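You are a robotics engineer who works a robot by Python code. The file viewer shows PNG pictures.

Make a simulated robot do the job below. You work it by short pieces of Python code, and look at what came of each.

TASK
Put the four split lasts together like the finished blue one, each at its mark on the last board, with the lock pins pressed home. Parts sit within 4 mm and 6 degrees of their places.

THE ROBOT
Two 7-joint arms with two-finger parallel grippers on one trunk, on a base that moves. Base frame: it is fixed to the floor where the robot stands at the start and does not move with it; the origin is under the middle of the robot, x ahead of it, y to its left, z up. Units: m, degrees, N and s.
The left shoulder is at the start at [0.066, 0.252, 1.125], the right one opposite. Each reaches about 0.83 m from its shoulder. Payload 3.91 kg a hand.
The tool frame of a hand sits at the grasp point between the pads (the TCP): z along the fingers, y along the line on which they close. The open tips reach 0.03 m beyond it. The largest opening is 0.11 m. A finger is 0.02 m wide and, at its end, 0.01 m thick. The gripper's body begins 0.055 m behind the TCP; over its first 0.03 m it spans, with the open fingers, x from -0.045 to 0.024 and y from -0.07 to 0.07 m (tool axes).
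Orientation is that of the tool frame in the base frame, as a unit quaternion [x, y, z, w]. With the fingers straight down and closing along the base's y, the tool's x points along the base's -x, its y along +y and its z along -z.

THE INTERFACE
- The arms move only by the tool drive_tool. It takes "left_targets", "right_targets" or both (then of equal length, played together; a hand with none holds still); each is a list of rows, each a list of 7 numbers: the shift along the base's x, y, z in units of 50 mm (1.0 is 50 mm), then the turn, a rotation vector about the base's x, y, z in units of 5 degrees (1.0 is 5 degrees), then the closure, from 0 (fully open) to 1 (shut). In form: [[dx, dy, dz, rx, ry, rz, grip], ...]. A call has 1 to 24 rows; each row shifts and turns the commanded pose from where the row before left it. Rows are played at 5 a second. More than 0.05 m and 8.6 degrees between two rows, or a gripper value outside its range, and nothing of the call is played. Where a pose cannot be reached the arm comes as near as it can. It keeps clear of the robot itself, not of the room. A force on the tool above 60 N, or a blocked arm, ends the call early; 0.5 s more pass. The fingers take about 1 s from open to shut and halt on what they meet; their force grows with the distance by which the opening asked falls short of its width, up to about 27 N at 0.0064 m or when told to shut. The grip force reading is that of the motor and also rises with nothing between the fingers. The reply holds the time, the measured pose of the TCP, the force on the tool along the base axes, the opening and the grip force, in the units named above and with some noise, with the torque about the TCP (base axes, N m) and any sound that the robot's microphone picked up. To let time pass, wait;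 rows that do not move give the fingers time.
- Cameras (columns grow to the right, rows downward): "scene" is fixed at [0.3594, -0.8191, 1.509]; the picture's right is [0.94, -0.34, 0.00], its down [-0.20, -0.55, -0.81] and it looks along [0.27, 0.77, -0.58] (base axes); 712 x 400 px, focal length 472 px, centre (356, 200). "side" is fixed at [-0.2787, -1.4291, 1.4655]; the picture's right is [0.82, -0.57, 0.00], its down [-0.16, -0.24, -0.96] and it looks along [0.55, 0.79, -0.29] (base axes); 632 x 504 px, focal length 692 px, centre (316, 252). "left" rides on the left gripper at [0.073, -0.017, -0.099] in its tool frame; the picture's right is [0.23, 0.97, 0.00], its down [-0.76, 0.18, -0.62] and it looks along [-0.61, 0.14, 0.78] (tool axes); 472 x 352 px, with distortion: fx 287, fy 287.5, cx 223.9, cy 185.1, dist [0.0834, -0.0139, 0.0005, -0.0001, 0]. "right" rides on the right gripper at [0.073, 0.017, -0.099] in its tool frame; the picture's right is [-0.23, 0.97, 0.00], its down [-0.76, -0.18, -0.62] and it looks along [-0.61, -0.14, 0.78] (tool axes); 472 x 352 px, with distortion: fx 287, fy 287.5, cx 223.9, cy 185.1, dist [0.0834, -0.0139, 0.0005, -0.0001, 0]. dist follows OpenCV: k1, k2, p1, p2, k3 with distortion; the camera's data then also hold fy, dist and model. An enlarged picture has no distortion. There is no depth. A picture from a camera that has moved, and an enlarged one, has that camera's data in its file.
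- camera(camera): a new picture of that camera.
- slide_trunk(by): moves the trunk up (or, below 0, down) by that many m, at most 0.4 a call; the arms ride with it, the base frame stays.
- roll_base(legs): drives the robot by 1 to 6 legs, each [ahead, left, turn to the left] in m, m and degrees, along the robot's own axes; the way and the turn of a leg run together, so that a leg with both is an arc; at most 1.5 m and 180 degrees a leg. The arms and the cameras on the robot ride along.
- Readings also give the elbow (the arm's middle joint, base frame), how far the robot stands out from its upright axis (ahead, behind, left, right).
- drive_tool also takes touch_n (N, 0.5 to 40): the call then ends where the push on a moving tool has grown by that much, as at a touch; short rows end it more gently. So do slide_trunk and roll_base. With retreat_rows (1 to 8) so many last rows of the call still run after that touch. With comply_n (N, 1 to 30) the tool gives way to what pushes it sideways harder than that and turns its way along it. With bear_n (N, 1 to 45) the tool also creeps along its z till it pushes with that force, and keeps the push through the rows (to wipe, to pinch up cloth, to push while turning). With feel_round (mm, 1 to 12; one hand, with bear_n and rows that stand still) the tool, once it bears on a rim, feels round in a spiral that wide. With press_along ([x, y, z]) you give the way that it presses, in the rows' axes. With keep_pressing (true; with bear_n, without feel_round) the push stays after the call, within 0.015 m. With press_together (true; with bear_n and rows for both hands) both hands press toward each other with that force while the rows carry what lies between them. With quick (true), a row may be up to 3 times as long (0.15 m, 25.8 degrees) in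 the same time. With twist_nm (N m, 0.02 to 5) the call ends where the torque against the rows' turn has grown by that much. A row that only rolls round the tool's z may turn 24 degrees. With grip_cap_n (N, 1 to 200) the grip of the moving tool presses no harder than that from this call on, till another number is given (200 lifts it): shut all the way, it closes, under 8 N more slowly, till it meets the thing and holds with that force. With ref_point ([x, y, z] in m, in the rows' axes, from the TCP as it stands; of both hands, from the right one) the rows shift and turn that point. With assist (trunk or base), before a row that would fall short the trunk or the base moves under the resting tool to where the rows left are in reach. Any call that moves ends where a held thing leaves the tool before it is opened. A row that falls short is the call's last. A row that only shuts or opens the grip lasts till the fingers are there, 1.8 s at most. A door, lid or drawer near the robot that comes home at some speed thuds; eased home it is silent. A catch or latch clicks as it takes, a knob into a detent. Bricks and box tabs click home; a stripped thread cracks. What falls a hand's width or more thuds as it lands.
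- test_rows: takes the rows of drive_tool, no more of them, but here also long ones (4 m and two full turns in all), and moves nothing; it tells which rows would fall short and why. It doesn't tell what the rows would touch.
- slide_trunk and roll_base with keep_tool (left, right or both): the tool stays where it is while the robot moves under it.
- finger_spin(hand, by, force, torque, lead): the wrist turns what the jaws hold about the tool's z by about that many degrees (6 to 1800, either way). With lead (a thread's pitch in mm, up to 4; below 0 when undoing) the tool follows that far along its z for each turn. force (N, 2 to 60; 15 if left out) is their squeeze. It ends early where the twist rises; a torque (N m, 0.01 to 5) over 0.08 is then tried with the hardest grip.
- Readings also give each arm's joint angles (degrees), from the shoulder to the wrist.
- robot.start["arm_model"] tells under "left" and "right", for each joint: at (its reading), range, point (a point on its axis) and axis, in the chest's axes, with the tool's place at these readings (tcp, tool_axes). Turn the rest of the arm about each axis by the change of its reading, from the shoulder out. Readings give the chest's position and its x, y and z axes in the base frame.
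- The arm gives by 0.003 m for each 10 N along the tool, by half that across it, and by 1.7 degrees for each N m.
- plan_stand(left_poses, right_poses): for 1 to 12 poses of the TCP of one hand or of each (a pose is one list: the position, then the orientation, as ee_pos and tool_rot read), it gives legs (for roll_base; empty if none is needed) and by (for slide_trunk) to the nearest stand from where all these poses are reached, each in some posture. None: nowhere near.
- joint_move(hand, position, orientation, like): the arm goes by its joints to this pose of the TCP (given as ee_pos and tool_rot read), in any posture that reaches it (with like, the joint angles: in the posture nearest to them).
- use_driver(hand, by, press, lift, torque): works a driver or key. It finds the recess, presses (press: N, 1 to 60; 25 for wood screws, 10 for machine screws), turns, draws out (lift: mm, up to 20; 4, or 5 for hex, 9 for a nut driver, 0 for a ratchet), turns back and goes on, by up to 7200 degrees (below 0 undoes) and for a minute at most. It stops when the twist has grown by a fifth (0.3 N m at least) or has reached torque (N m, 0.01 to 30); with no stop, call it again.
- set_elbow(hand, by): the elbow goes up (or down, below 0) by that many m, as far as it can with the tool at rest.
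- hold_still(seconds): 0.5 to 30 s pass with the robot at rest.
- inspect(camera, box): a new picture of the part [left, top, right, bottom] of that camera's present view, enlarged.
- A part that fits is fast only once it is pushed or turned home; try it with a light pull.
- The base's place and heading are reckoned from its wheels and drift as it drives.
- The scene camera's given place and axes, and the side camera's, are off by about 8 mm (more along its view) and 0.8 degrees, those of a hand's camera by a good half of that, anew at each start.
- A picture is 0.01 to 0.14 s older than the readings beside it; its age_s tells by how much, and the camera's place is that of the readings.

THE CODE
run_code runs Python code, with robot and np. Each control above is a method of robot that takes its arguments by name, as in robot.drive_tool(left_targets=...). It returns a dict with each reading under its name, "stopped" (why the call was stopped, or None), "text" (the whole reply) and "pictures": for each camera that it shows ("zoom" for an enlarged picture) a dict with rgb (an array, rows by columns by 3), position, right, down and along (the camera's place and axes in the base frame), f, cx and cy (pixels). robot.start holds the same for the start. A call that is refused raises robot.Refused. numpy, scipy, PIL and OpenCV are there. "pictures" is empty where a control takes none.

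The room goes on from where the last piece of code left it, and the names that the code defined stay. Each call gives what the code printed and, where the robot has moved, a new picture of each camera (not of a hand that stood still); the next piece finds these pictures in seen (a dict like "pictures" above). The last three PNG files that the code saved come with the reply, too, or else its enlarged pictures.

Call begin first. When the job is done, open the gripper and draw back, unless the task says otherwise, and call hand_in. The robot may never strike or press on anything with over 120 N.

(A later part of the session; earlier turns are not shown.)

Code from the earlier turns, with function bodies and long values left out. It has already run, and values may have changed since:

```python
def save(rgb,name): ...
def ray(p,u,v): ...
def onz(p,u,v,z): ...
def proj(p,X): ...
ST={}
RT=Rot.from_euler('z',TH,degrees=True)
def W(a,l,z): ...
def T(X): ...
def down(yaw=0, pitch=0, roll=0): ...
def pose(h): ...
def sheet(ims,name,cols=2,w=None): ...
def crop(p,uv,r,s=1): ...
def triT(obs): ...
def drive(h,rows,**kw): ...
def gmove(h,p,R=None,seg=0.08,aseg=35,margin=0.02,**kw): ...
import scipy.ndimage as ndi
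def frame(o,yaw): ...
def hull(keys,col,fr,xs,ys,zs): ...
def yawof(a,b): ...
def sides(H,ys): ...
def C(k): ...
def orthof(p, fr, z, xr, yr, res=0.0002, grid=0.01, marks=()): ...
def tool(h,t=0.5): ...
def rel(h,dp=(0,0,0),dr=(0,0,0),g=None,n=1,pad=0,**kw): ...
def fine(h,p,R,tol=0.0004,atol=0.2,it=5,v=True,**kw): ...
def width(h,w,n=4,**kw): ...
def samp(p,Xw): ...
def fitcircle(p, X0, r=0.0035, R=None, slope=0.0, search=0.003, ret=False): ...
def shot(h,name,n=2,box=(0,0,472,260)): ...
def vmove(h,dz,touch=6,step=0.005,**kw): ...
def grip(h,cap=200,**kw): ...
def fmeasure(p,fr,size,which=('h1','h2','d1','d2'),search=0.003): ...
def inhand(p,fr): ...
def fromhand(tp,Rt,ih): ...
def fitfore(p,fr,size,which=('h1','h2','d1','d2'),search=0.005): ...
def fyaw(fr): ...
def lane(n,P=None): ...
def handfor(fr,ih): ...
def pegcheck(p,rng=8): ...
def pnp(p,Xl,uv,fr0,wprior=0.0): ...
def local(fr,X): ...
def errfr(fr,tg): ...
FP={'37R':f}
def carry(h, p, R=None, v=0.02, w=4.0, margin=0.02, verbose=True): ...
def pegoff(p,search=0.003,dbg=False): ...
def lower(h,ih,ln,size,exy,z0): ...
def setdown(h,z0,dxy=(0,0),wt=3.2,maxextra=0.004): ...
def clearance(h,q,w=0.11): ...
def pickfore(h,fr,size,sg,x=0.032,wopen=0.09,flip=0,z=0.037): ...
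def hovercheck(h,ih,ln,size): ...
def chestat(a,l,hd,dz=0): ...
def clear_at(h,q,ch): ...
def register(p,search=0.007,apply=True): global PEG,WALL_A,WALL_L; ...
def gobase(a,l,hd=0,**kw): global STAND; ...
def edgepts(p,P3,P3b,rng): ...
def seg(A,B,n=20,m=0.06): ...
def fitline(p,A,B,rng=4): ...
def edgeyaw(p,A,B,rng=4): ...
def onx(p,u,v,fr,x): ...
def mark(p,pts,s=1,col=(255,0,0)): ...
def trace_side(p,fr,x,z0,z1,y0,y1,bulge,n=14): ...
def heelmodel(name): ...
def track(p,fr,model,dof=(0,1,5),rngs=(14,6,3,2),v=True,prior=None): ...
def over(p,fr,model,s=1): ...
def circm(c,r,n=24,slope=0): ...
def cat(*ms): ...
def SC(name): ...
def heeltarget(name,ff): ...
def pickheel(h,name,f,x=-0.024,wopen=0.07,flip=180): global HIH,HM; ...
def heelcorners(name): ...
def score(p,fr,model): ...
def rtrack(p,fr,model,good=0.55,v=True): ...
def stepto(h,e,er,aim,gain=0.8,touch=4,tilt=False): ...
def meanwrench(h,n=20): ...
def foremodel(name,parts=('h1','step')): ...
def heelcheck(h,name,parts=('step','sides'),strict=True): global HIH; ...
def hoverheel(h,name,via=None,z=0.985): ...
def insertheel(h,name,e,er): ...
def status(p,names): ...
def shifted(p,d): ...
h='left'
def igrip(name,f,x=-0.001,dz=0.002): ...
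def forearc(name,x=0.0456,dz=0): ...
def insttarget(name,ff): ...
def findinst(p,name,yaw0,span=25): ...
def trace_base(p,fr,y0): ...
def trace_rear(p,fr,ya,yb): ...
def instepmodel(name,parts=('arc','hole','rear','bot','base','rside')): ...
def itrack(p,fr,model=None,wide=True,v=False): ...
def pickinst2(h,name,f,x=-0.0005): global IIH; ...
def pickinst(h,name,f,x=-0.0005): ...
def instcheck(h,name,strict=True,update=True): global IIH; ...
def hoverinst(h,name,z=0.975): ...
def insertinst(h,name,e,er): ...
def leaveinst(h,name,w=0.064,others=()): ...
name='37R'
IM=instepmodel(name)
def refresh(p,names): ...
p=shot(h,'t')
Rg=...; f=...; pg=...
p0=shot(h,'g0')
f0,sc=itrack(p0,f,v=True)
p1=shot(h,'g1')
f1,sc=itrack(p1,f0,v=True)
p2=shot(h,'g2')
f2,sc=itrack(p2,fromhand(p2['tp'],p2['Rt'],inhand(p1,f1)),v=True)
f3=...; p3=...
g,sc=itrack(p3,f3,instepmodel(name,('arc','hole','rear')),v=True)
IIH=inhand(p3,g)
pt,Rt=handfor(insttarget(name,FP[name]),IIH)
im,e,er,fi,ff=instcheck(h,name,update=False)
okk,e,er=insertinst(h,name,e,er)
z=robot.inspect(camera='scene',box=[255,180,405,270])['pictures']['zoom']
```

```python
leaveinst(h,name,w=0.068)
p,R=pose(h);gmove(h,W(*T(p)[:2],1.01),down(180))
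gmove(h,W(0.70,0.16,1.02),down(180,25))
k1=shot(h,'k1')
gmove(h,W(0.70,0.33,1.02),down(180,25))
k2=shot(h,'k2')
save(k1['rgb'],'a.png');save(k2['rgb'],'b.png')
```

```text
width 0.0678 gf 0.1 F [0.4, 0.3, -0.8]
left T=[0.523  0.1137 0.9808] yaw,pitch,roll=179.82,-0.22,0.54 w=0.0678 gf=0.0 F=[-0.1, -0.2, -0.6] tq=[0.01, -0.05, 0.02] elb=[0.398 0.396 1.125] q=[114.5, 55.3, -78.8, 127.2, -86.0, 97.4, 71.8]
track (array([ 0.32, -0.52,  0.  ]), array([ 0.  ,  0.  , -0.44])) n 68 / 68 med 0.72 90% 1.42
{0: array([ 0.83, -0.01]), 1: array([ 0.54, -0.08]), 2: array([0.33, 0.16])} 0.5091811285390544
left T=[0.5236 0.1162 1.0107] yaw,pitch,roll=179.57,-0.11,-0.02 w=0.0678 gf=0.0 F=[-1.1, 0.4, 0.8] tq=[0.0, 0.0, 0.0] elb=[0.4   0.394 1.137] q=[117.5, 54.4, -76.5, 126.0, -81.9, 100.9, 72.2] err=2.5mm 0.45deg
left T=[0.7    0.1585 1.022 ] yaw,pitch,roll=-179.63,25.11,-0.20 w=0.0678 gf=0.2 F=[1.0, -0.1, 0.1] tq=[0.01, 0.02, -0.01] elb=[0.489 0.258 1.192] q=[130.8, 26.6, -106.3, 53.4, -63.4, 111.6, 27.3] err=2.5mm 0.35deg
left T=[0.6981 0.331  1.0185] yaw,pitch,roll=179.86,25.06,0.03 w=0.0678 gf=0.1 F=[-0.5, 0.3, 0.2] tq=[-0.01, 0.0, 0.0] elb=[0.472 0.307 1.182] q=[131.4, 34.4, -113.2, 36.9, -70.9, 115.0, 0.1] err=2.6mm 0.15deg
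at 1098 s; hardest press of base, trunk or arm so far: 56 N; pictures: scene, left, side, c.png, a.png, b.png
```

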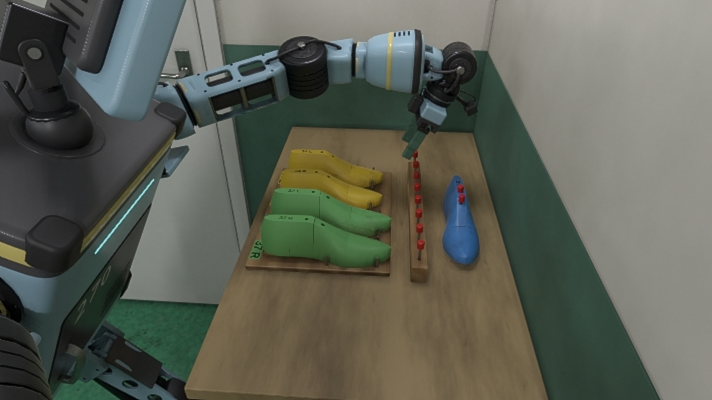

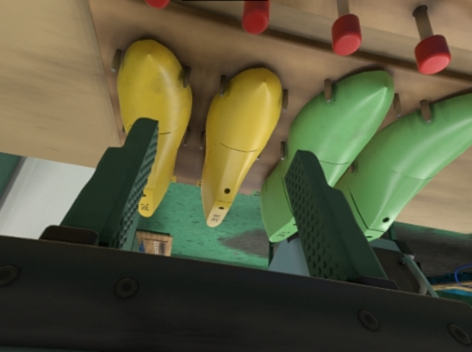

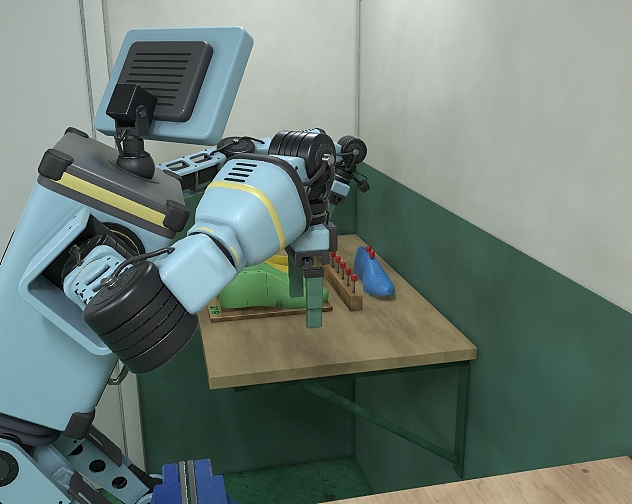

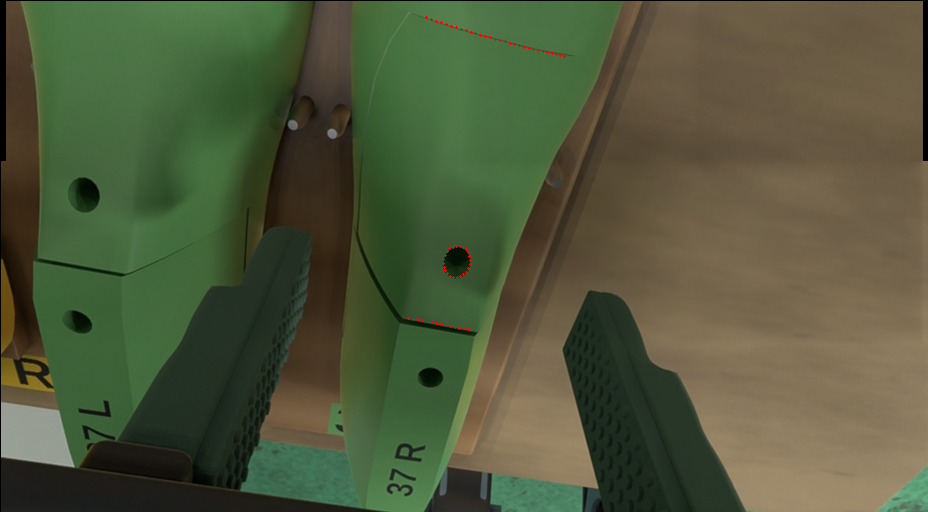

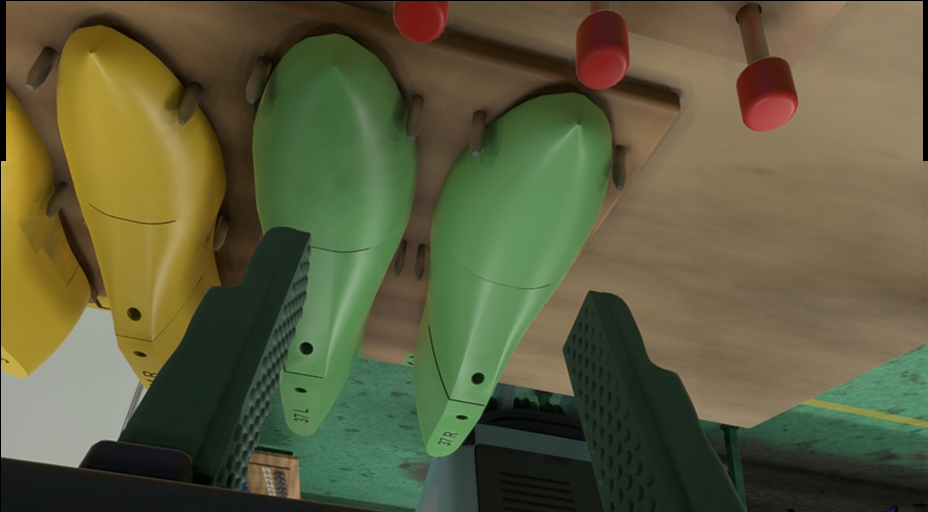

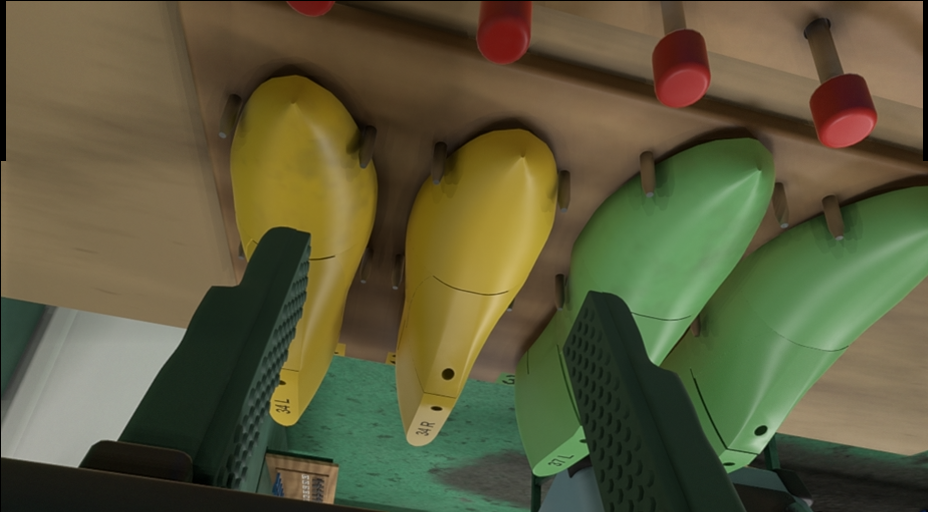

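```python
KS=[]
for i,l in enumerate((0.38,0.26,0.14)):
    gmove(h,W(0.735,l,1.0),down(180,0),step=0.02)
    KS.append(shot(h,f'k{i}'))
sheet(KS[:2],'a.png',cols=1);save(KS[2]['rgb'],'b.png')
z=robot.inspect(camera='side',box=[320,235,410,320])['pictures']['zoom'];save(z['rgb'],'c.png')
```

```text
left T=[0.7366 0.3815 1.0006] yaw,pitch,roll=-179.85,0.02,-0.11 w=0.0678 gf=0.1 F=[0.2, -0.3, 0.6] tq=[0.01, -0.01, 0.0] elb=[0.428 0.362 1.184] q=[133.9, 46.7, -111.2, 50.6, -75.7, 89.8, 2.1] err=2.3mm 0.19deg
left T=[0.7364 0.2611 1.0009] yaw,pitch,roll=179.70,0.02,-0.11 w=0.0678 gf=0.0 F=[-0.3, 0.1, -0.6] tq=[0.04, 0.0, 0.01] elb=[0.439 0.346 1.197] q=[136.9, 42.7, -112.8, 67.1, -73.5, 86.8, 20.9] err=2.0mm 0.32deg
left T=[0.7351 0.1402 1.0025] yaw,pitch,roll=-179.85,-0.04,0.23 w=0.0678 gf=0.0 F=[0.0, 1.5, 0.6] tq=[-0.01, 0.02, 0.01] elb=[0.47  0.297 1.206] q=[135.7, 33.2, -109.9, 72.2, -72.5, 85.2, 36.0] err=2.5mm 0.28deg
at 1106 s; hardest press of base, trunk or arm so far: 56 N; pictures: scene, left, side, a.png, b.png, c.png
```

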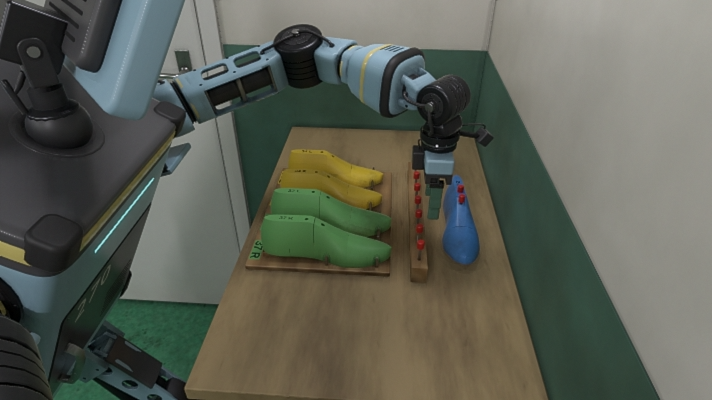

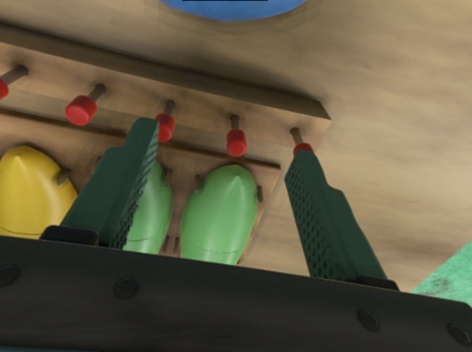

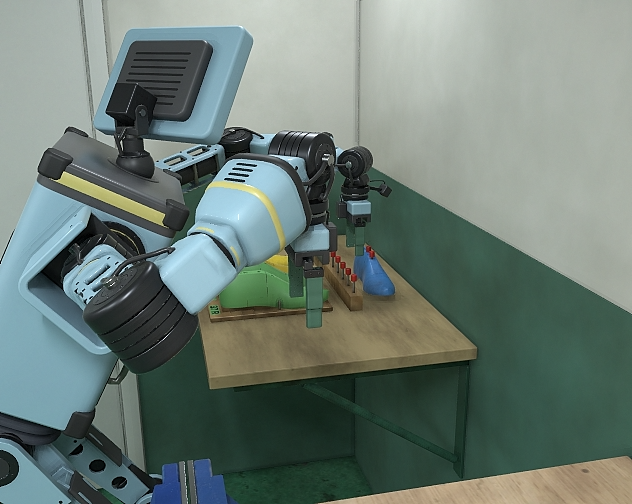

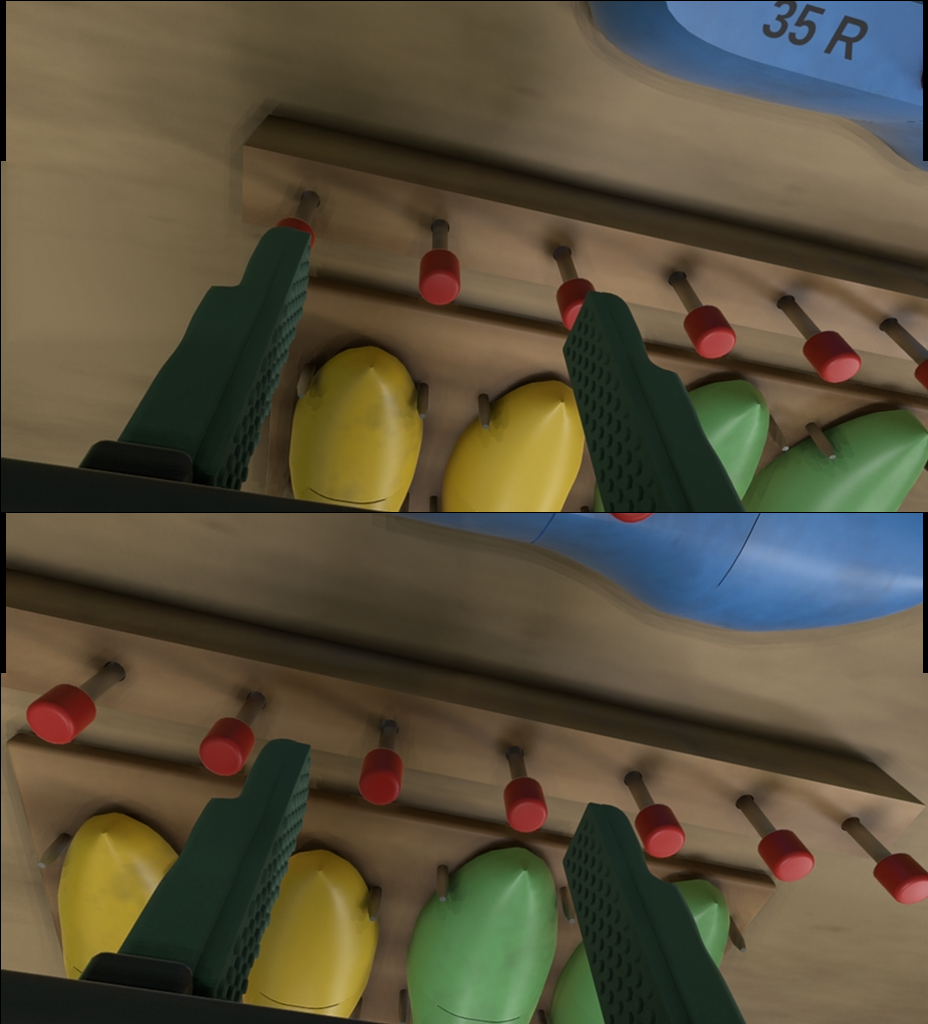

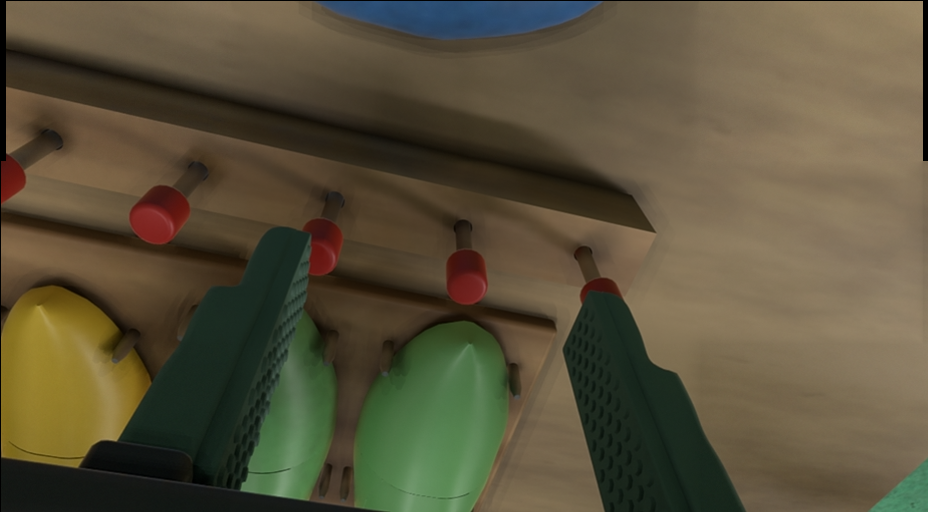

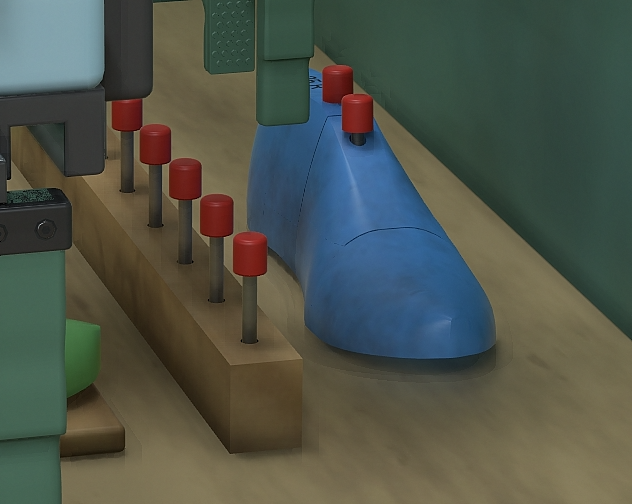

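```python
k0,k1,k2=KS
for nm,o in [('p1 top',[(k2,467,287),(k1,793,351)]),('p1 hole',[(k2,463,228),(k1,745,291)]),('p3 top',[(k2,155,223),(k1,527,302),(k0,839,365)]),('p3 hole',[(k2,197,171),(k1,514,242),(k0,786,304)]),('p4 top',[(k1,380,274),(k0,714,341)]),('p6 top',[(k1,53,210),(k0,439,287)]),('p6 hole',[(k1,113,160),(k0,440,227)])]:
    X,e=triT(o);print(nm,X.round(4),np.round(e,1))
sheet([crop(k2,(465,262),60,5),crop(k1,(520,280),60,5),crop(k2,(175,205),60,5)],'a.png',cols=3)
```

```text
p1 top [0.7159 0.1285 0.9309] [0.3 0.3]
p1 hole [0.7162 0.1288 0.8889] [0.5 0.5]
p3 top [0.7161 0.2287 0.9309] [0.1 0.7 0.6]
p3 hole [0.7166 0.2294 0.8895] [0.4 0.3 0.2]
p4 top [0.716  0.279  0.9314] [0.5 0.5]
p6 top [0.7164 0.3791 0.9323] [0.1 0.1]
p6 hole [0.7172 0.3794 0.8906] [0.6 0.6]
at 1106 s; hardest press of base, trunk or arm so far: 56 N; pictures: a.png
```

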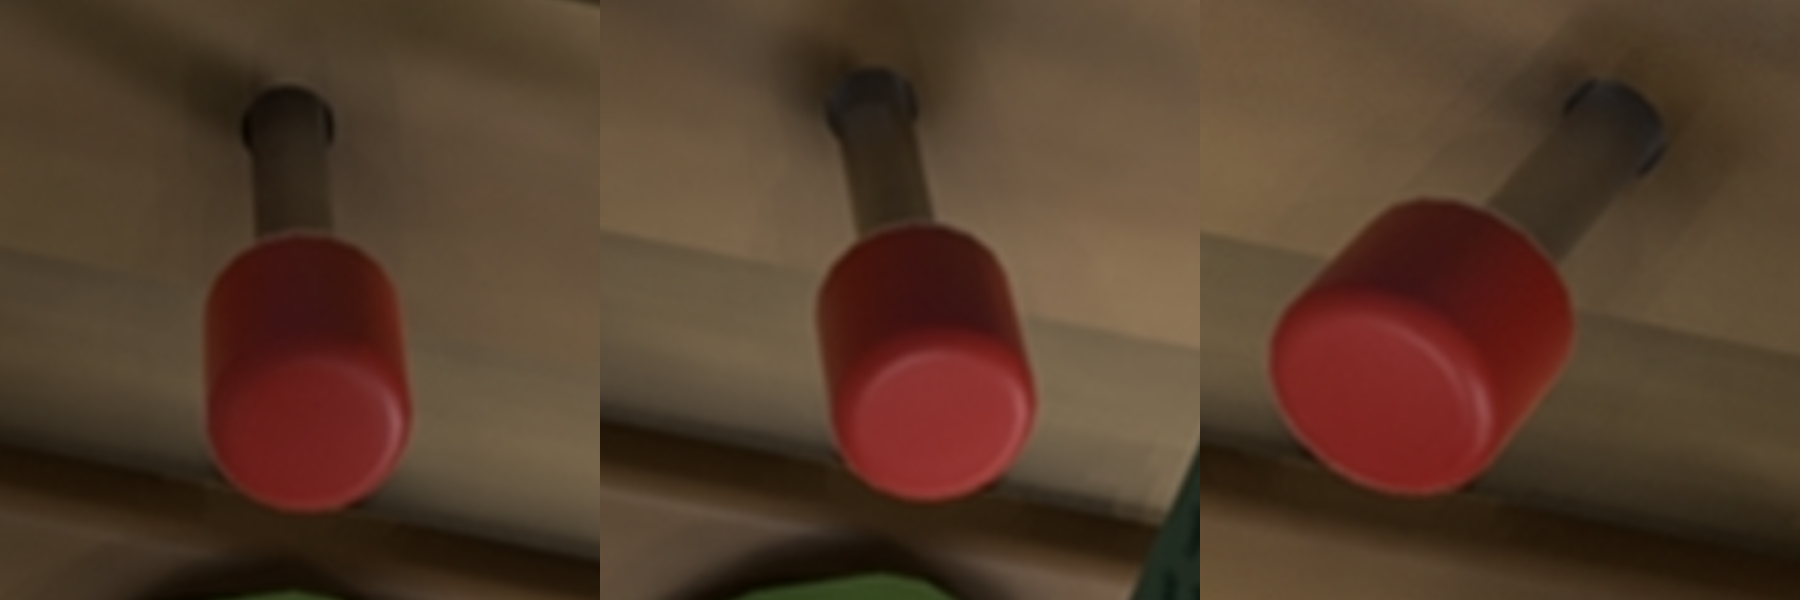

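```python
from scipy.spatial import ConvexHull
PINS=[W(0.7161,0.0785+0.0501*i,0.931) for i in range(8)]
def revolve(prof,n=96):
    a=np.linspace(0,2*np.pi,n,endpoint=False);return np.vstack([np.stack([r*np.cos(a),r*np.sin(a),0*a+z],1) for r,z in prof])
def headprof(r=0.007,H=0.016,c=0.0015):
    t=np.linspace(0,np.pi/2,6);return [(r-c+c*np.sin(x),-c+c*np.cos(x)) for x in t]+[(r,-H)]
def hullmodel(p,fr,pts,n=48):
    uv=proj(p,fr[0]+fr[1].apply(pts));v=ConvexHull(uv).vertices;v=np.r_[v,v[0]]
    s=np.r_[0,np.cumsum(np.linalg.norm(np.diff(uv[v],axis=0),axis=1))];t=np.linspace(0,s[-1],n,endpoint=False)
    f=lambda t:np.stack([np.interp(t%s[-1],s,pts[v,k]) for k in range(3)],1);return f(t),f(t)+(f(t+0.7)-f(t-0.7))
def redc(p,X,rad=45):
    u=proj(p,X-[0,0,0.008])[0];im=p['rgb'].astype(float);m=(im[...,0]>1.9*im[...,1]+5)&(im[...,0]>1.9*im[...,2]);lab,n=ndi.label(m)
    cs=np.array(ndi.center_of_mass(m,lab,range(1,n+1)))[:,::-1];ar=ndi.sum(m,lab,range(1,n+1));d=np.linalg.norm(cs-u,axis=1)+1e3*(ar<150);j=d.argmin();assert d[j]<rad,d[j]
    return onz(p,*cs[j],X[2]-0.008)+[0,0,0.008]
def fithead(p,X,dof=(0,1),HP=None,v=True,start=True):
    HP=revolve(headprof()) if HP is None else HP;fr=(redc(p,X) if start else X,RT)
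    for rn in((5,3),(2,1.5)): m=hullmodel(p,fr,HP);fr=track(p,fr,m,dof,rngs=rn,v=False)
    sc=score(p,fr,m)
    if v: print('head',T(fr[0]).round(4),'d',(1000*T(fr[0]-X)).round(2),round(sc,2))
    return fr,sc,m
gmove(h,W(0.716,0.0785,1.0),down(180),step=0.02);width(h,0.036,grip_cap_n=200)
fine(h,W(0.716,0.0785,0.975),down(180),tol=0.001,it=1) if False else vmove(h,-0.025,touch=3)
p=shot(h,'t',n=4,box=(150,60,330,240))
for r_,H_,c_ in((0.007,0.016,0.0015),(0.007,0.015,0.0015),(0.007,0.014,0.0015),(0.0065,0.015,0.0015),(0.007,0.016,0.001),(0.007,0.016,0.002)):
    print(r_,H_,c_);fr,sc,m=fithead(p,PINS[0],HP=revolve(headprof(r_,H_,c_)))
fr,sc,m=fithead(p,PINS[0]);save(over(p,fr,m),'a.png')
```

```text
left T=[0.7158 0.0777 0.9993] yaw,pitch,roll=-179.85,-0.04,0.23 w=0.0678 gf=0.0 F=[0.3, 0.4, 0.4] tq=[0.0, 0.03, 0.0] elb=[0.478 0.274 1.213] q=[137.5, 28.7, -110.8, 77.6, -70.7, 83.0, 44.9] err=1.0mm 0.28deg
width 0.0358 gf 0.1 F [0.6, -0.1, -0.1]
left T=[0.7159 0.0784 0.9747] yaw,pitch,roll=-179.85,-0.04,0.23 w=0.0358 gf=0.0 F=[-0.8, 0.6, -0.2] tq=[0.0, 0.0, 0.01] elb=[0.479 0.276 1.202] q=[135.4, 29.0, -111.4, 78.7, -72.3, 80.6, 45.7]
0.007 0.016 0.0015
head [0.7157 0.0789 0.931 ] d [-0.44  0.4   0.  ] 0.47
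0.007 0.015 0.0015
head [0.7157 0.0789 0.931 ] d [-0.38  0.42  0.  ] 0.75
0.007 0.014 0.0015
head [0.7161 0.079  0.931 ] d [0.   0.48 0.  ] 0.71
0.0065 0.015 0.0015
head [0.716  0.0785 0.931 ] d [-0.07 -0.03  0.  ] 0.32
0.007 0.016 0.001
head [0.716 0.079 0.931] d [-0.05  0.5   0.  ] 0.52
0.007 0.016 0.002
head [0.7156 0.0789 0.931 ] d [-0.54  0.38  0.  ] 0.61
head [0.7157 0.0789 0.931 ] d [-0.44  0.4   0.  ] 0.47
at 1111 s; hardest press of base, trunk or arm so far: 56 N; pictures: scene, left, side, a.png
```

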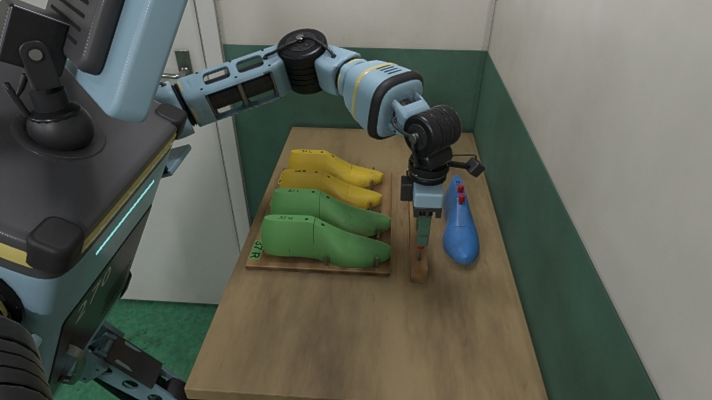

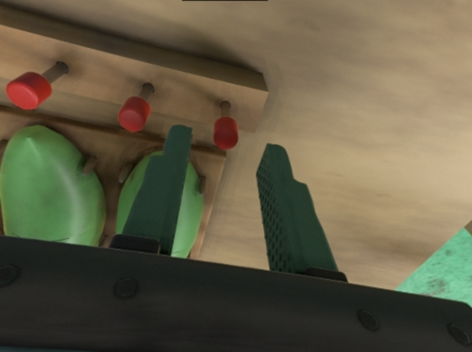

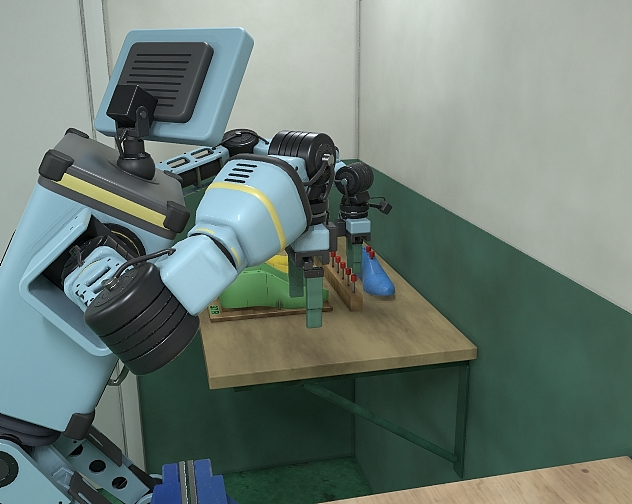

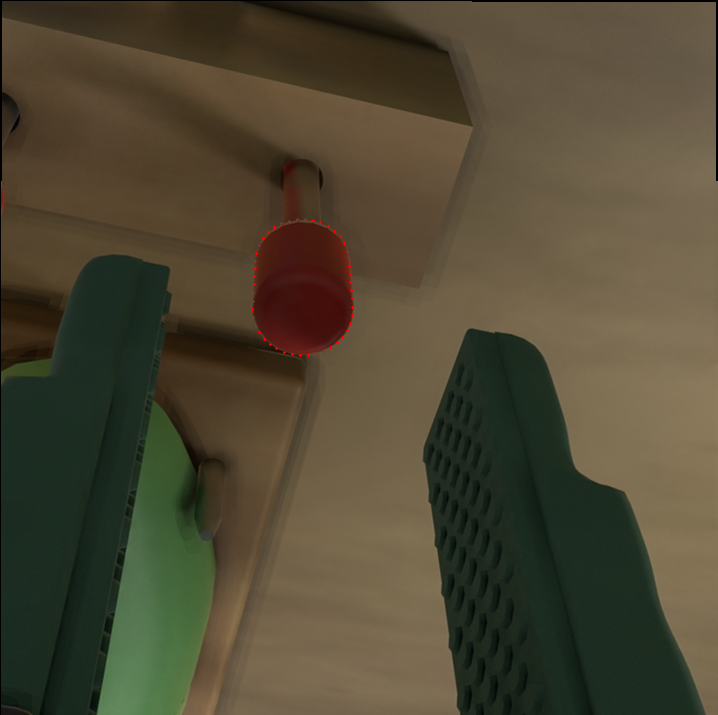

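```python
def headprof(r=0.007,H=0.016,c=0.0015):
    t=np.linspace(0,np.pi/2,6);return [(r-c+c*np.sin(x),-c+c*np.cos(x)) for x in t]+[(r-c+c*np.cos(x),-H+c-c*np.sin(x)) for x in t]
for H_,c_ in((0.016,0.0015),(0.015,0.0015),(0.016,0.002),(0.0155,0.0015)):
    print(H_,c_);fr,sc,m=fithead(p,PINS[0],HP=revolve(headprof(0.007,H_,c_)))
PB=(150,60,330,240)
fr,sc,m=fithead(p,PINS[0]);pg=fr[0]+[0,0,0.0295-0.0115];Rg=down(180)
r=rel(h,pg-p['tp'],np.degrees((Rg*p['Rt'].inv()).as_rotvec()),n=10,touch_n=3)
for i in range(3):
    p0=shot(h,'g0',n=4,box=PB);fr,sc,m=fithead(p0,PINS[0]);d=fr[0]+[0,0,0.018]-p0['tp'];print((T(d)*1000).round(2))
    if np.abs(T(d)[:2]).max()<0.0006 and abs(d[2])<0.001 or i==2: break
    rel(h,d*0.8,n=2,touch_n=3)
grip(h,200)
p1=shot(h,'g1',n=4,box=PB)
r=vmove(h,0.02,touch=5,step=0.002)
if not r['stopped']: r=vmove(h,0.04,touch=5,step=0.003)
p2=shot(h,'g2',n=4,box=PB)
sheet([p1,p2],'a.png')
z=robot.inspect(camera='side',box=[320,225,400,305])['pictures']['zoom'];save(z['rgb'],'c.png')
```

```text
0.016 0.0015
head [0.7158 0.0789 0.931 ] d [-0.31  0.44  0.  ] 0.8
0.015 0.0015
head [0.7162 0.079  0.931 ] d [0.1  0.51 0.  ] 0.65
0.016 0.002
head [0.7159 0.079  0.931 ] d [-0.18  0.46  0.  ] 0.63
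0.0155 0.0015
head [0.716 0.079 0.931] d [-0.13  0.45  0.  ] 0.74
head [0.7158 0.0789 0.931 ] d [-0.31  0.44  0.  ] 0.8
head [0.7155 0.0787 0.931 ] d [-0.57  0.24  0.  ] 0.57
[0.47 0.33 2.92]
head [0.7156 0.0784 0.931 ] d [-0.52 -0.06  0.  ] 0.61
[0.34 0.16 0.18]
width 0.0125 gf 27.7 F [-0.11, 0.21, -0.06] tq [-0.02, 0.01, 0.03]
left T=[0.7146 0.079  0.9703] yaw,pitch,roll=179.82,0.04,-0.22 w=0.0125 gf=27.1 F=[-1.1, -0.2, -0.5] tq=[0.01, -0.01, 0.0] elb=[0.485 0.276 1.2  ] q=[134.7, 29.0, -111.2, 78.9, -73.1, 80.7, 45.5]
left T=[0.7138 0.0778 1.01  ] yaw,pitch,roll=179.81,-0.09,-0.13 w=0.0125 gf=26.7 F=[-0.1, -0.2, -0.1] tq=[-0.03, 0.03, 0.01] elb=[0.478 0.272 1.219] q=[139.1, 28.4, -111.0, 77.6, -69.8, 84.2, 44.5]
at 1123 s; hardest press of base, trunk or arm so far: 56 N; pictures: scene, left, side, a.png, c.png
```

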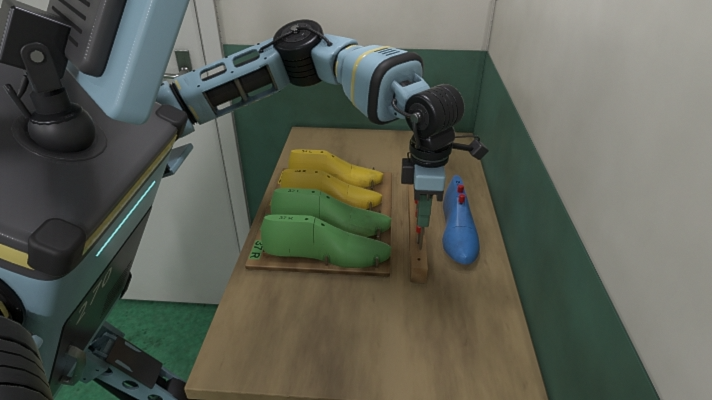

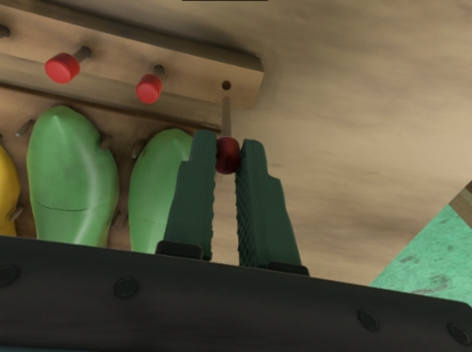

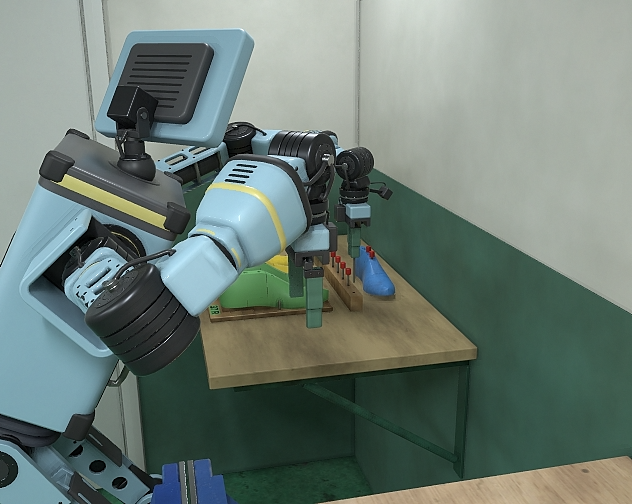

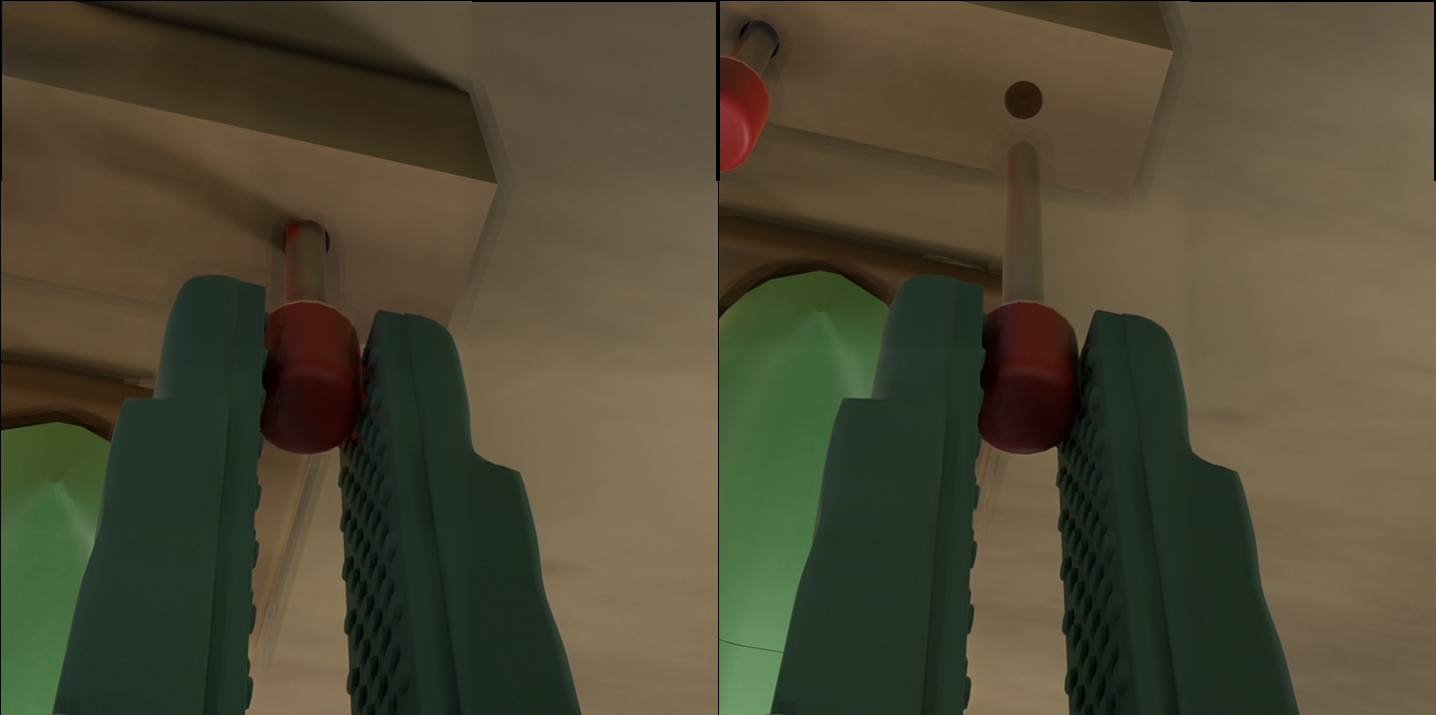

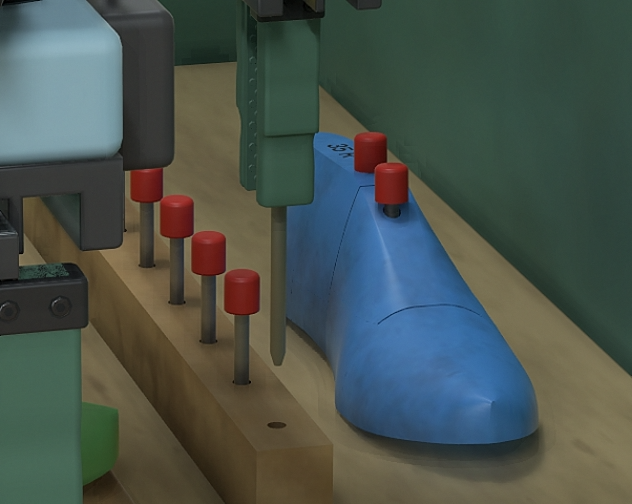

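```python
zs=z
o,d=ray(zs,276,425);Xh=W(0.7162,0.0785,0.8895);dist=(Xh-o)@d/(d@d);
print('side scale',proj(zs,Xh),proj(zs,Xh+[0,0,0.02]))
Xh2,r_,e_=fitcircle(p2,Xh,0.0036,ret=True);print('rack hole',T(Xh2),r_,e_)
print('tcp',T(p1['tp']),T(p2['tp']))
def pinmodel(p,fr,L=0.081,parts=('head','shaft','tip')):
    # frame: origin on top of head, z up along the pin
    c=local(fr,p['position']);ph=np.arctan2(c[1],c[0]);rho=np.hypot(c[0],c[1]);ms=[]
    cir=lambda r,z,a:np.stack([r*np.cos(a),r*np.sin(a),0*a+z],1)
    if 'head' in parts:
        P,Pb=hullmodel(p,fr,revolve(headprof()),64);an=np.abs(np.angle(np.exp(1j*(np.arctan2(P[:,1],P[:,0])-ph))));k=(an<np.radians(55))|(an>np.radians(125));ms.append((P[k],Pb[k]))
    if 'shaft' in parts:
        for sg in(-1,1):
            a=ph+sg*np.arccos(0.003/rho);q=cir(0.003,0,np.array([a]))[0];ms.append(seg(q+[0,0,-0.036],q+[0,0,-L+0.006],14,0.0))
    if 'tip' in parts:
        P,Pb=hullmodel(p,fr,revolve([(0.003,-L+0.012),(0.003,-L+0.005),(0.0015,-L)]),40);an=np.abs(np.angle(np.exp(1j*(np.arctan2(P[:,1],P[:,0])-ph))));k=(P[:,2]<-L+0.0055)&(an<np.radians(88));ms.append((P[k],Pb[k]))
    return cat(*ms)
fp=(p2['tp']-[0,0,0.018],RT)
for L_ in(0.078,0.079,0.08,0.081,0.082):
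    m=pinmodel(p2,fp,L_);g=track(p2,fp,m,(0,1,3,4),rngs=(8,4,2),v=False);print(L_,errfr(g,fp),score(p2,g,m),T(g[0]+g[1].apply([0,0,-L_])))
m=pinmodel(p2,fp);g=track(p2,fp,m,(0,1,3,4),rngs=(8,4,2))
im=over(p2,g,m,2);save(im[200:1000,300:900],'a.png');save(crop(zs,(277,340),45,8),'b.png')
```

```text
side scale [[295.8227 442.9088]] [[296.7104 393.4316]]
rack hole [0.7165 0.0784 0.8895] 3.62 0.02
tcp [0.7153 0.0783 0.9487] [0.7148 0.078  1.0103]
0.078 (array([ 0.62,  0.03, -0.  ]), array([-0.02,  1.68,  0.  ])) 0.5689484197380731 [0.7131 0.078  0.9143]
0.079 (array([ 0.12, -0.17, -0.  ]), array([ 0.75, -0.79,  0.  ])) 0.4618797462051022 [0.716  0.0788 0.9133]
0.08 (array([ 0.31, -0.23, -0.  ]), array([ 0.73, -0.35,  0.  ])) 0.4523395684385317 [0.7156 0.0788 0.9123]
0.081 (array([ 0.37, -0.2 , -0.  ]), array([ 0.63, -0.05,  0.  ])) 0.4740324646807717 [0.7152 0.0787 0.9113]
0.082 (array([ 0.42, -0.16, -0.  ]), array([0.52, 0.25, 0.  ])) 0.4958045618604134 [0.7149 0.0786 0.9103]
track (array([ 0.37, -0.2 , -0.  ]), array([ 0.63, -0.05,  0.  ])) n 63 / 74 med 0.55 90% 1.81
at 1123 s; hardest press of base, trunk or arm so far: 56 N; pictures: a.png, b.png
```

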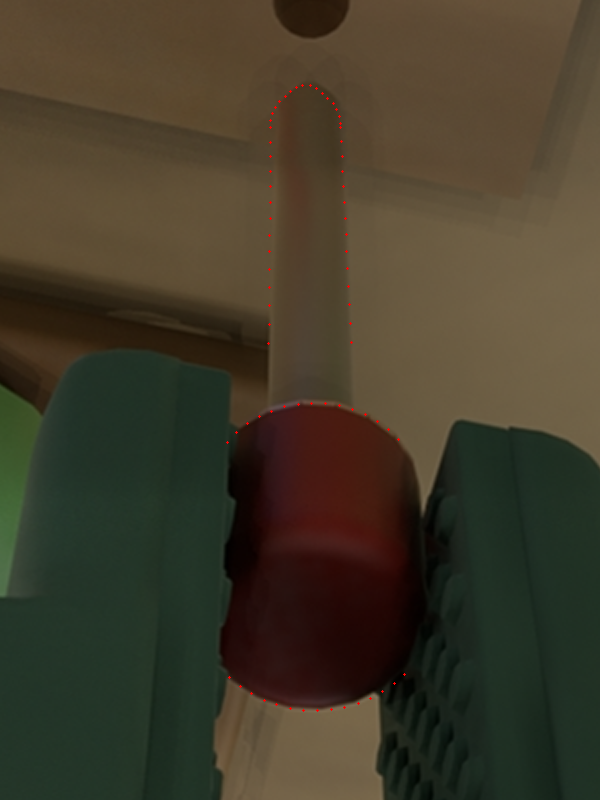

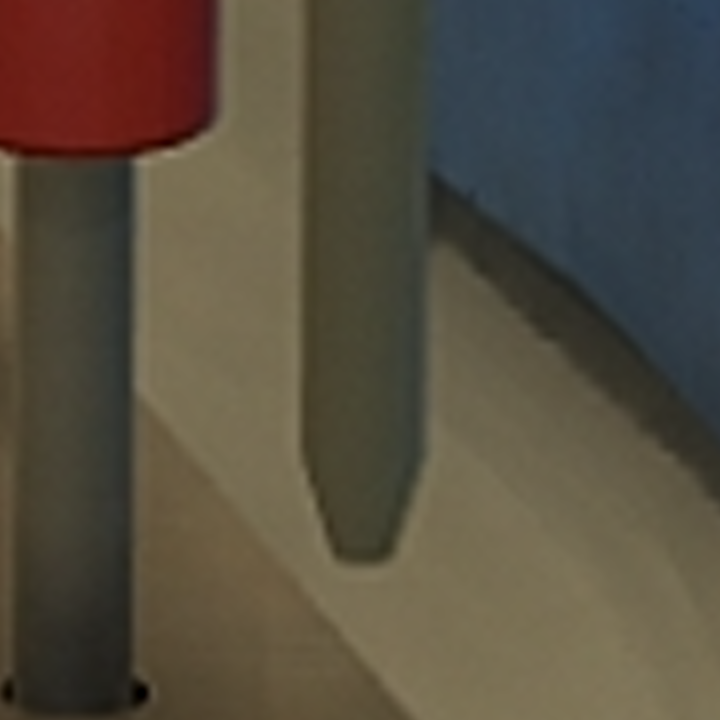

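```python
PL=0.079
def pinmodel(p,fr,L=PL,parts=('head','shaft','tip')):
    c=local(fr,p['position']);ph=np.arctan2(c[1],c[0]);rho=np.hypot(c[0],c[1]);ms=[]
    cir=lambda r,z,a:np.stack([r*np.cos(a),r*np.sin(a),0*a+z],1)
    if 'head' in parts:
        P,Pb=hullmodel(p,fr,revolve(headprof()),64);an=np.abs(np.angle(np.exp(1j*(np.arctan2(P[:,1],P[:,0])-ph))));k=(an<np.radians(55))|(an>np.radians(125));ms.append((P[k],Pb[k]))
    if 'shaft' in parts:
        for sg in(-1,1):
            a=ph+sg*np.arccos(0.003/rho);q=cir(0.003,0,np.array([a]))[0];ms.append(seg(q+[0,0,-0.036],q+[0,0,-L+0.007],14,0.0))
    if 'tip' in parts:
        P,Pb=hullmodel(p,fr,revolve([(0.003,-L+0.012),(0.003,-L+0.006),(0.0015,-L)]),48);an=np.abs(np.angle(np.exp(1j*(np.arctan2(P[:,1],P[:,0])-ph))));k=(P[:,2]<-L+0.0065)&(an<np.radians(88));ms.append((P[k],Pb[k]))
    return cat(*ms)
def holepos(name,which):
    ff=FP[name];s=1/0.909 if name[:2]=='37' else 1.0
    if which=='heel': return heeltarget(name,ff)[0]+[0,0,0.0688*s],0.0
    return insttarget(name,ff)[0]+[0,0,0.033*s],-0.57
print(SC('37R'),SC('34R'),[ (n,w,T(holepos(n,w)[0]).round(4)) for n in('37R','34R') for w in('heel','inst')])
name,which='37R','heel';Xh,sl=holepos(name,which)
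p,R=pose(h);carry(h,W(*T(p)[:2],1.066),v=0.015)
carry(h,np.r_[Xh[:2],1.066],down(180),v=0.02)
```

```text
1.1001100110011002 1.0 [('37R', 'heel', array([0.4941, 0.1124, 0.9487])), ('37R', 'inst', array([0.525 , 0.112 , 0.9363])), ('34R', 'heel', array([0.4858, 0.3017, 0.9408])), ('34R', 'inst', array([0.5137, 0.3014, 0.9296]))]
left T=[0.7133 0.0773 1.0662] yaw,pitch,roll=179.82,0.04,-0.22 w=0.0125 gf=26.4 F=[0.0, 0.8, -0.1] tq=[0.02, 0.0, -0.01] elb=[0.471 0.264 1.242] q=[143.1, 27.4, -108.4, 73.9, -67.3, 90.4, 42.8] err=0.8
left T=[0.4943 0.1145 1.0649] yaw,pitch,roll=-179.85,-0.05,-0.36 w=0.0125 gf=27.0 F=[0.2, 0.4, -0.4] tq=[0.0, 0.0, -0.03] elb=[0.367 0.394 1.241] q=[153.4, 54.7, -103.8, 127.8, -64.9, 90.4, 71.0] err=2.4
at 1129 s; hardest press of base, trunk or arm so far: 56 N; pictures: scene, left, side
```

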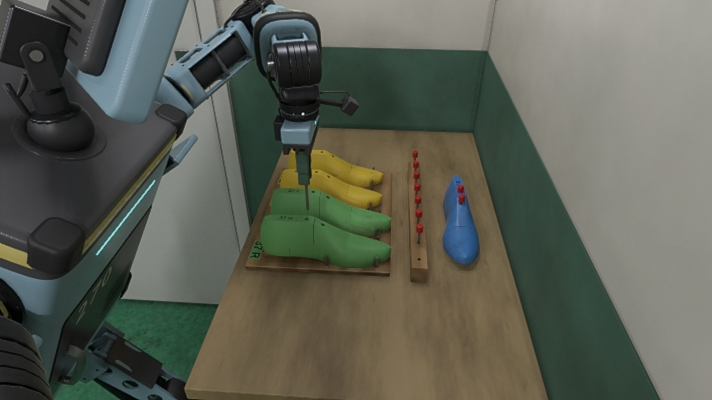

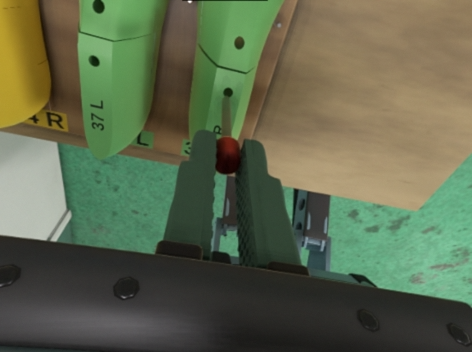

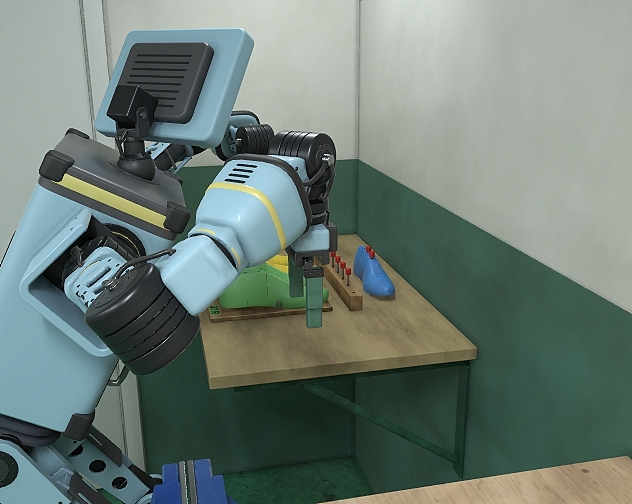

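```python
PB=(180,25,280,185)
p=shot(h,'t',n=5,box=PB)
PIH=inhand(p2,(p2['tp']-[0,0,0.018],RT))
fp=fromhand(p['tp'],p['Rt'],PIH);m=pinmodel(p,fp);g=track(p,fp,m,(0,1,3,4),rngs=(10,5,2));print(score(p,g,m))
tip=g[0]+g[1].apply([0,0,-PL]);Xf,r_,e_=fitcircle(p,Xh,0.0037,search=0.005,ret=True)
Xi,r2,e2=fitcircle(p,holepos(name,'inst')[0],0.0037,slope=-0.57,search=0.005,ret=True)
print('tip',T(tip),'hole',T(Xf),r_,e_,'inst',T(Xi),r2,e2,'map',T(Xh),T(holepos(name,'inst')[0]))
save(mark(p,np.vstack([g[0]+g[1].apply(m[0]),Xf+RT.apply(circm([0,0,0],0.0037)[0])]),1.5),'a.png')
z=robot.inspect(camera='scene',box=[270,170,350,235])['pictures']['zoom'];save(z['rgb'],'b.png')
```

```text
track (array([ 0.36, -0.01,  0.  ]), array([ 0.42, -0.98, -0.  ])) n 76 / 78 med 0.17 90% 1.81
0.7065143590302952
tip [0.497  0.1157 0.9682] hole [0.4939 0.1135 0.9487] 3.67 0.036 inst [0.5253 0.1129 0.9361] 3.72 0.017 map [0.4941 0.1124 0.9487] [0.525  0.112  0.9363]
at 1129 s; hardest press of base, trunk or arm so far: 56 N; pictures: scene, side, a.png, b.png
```

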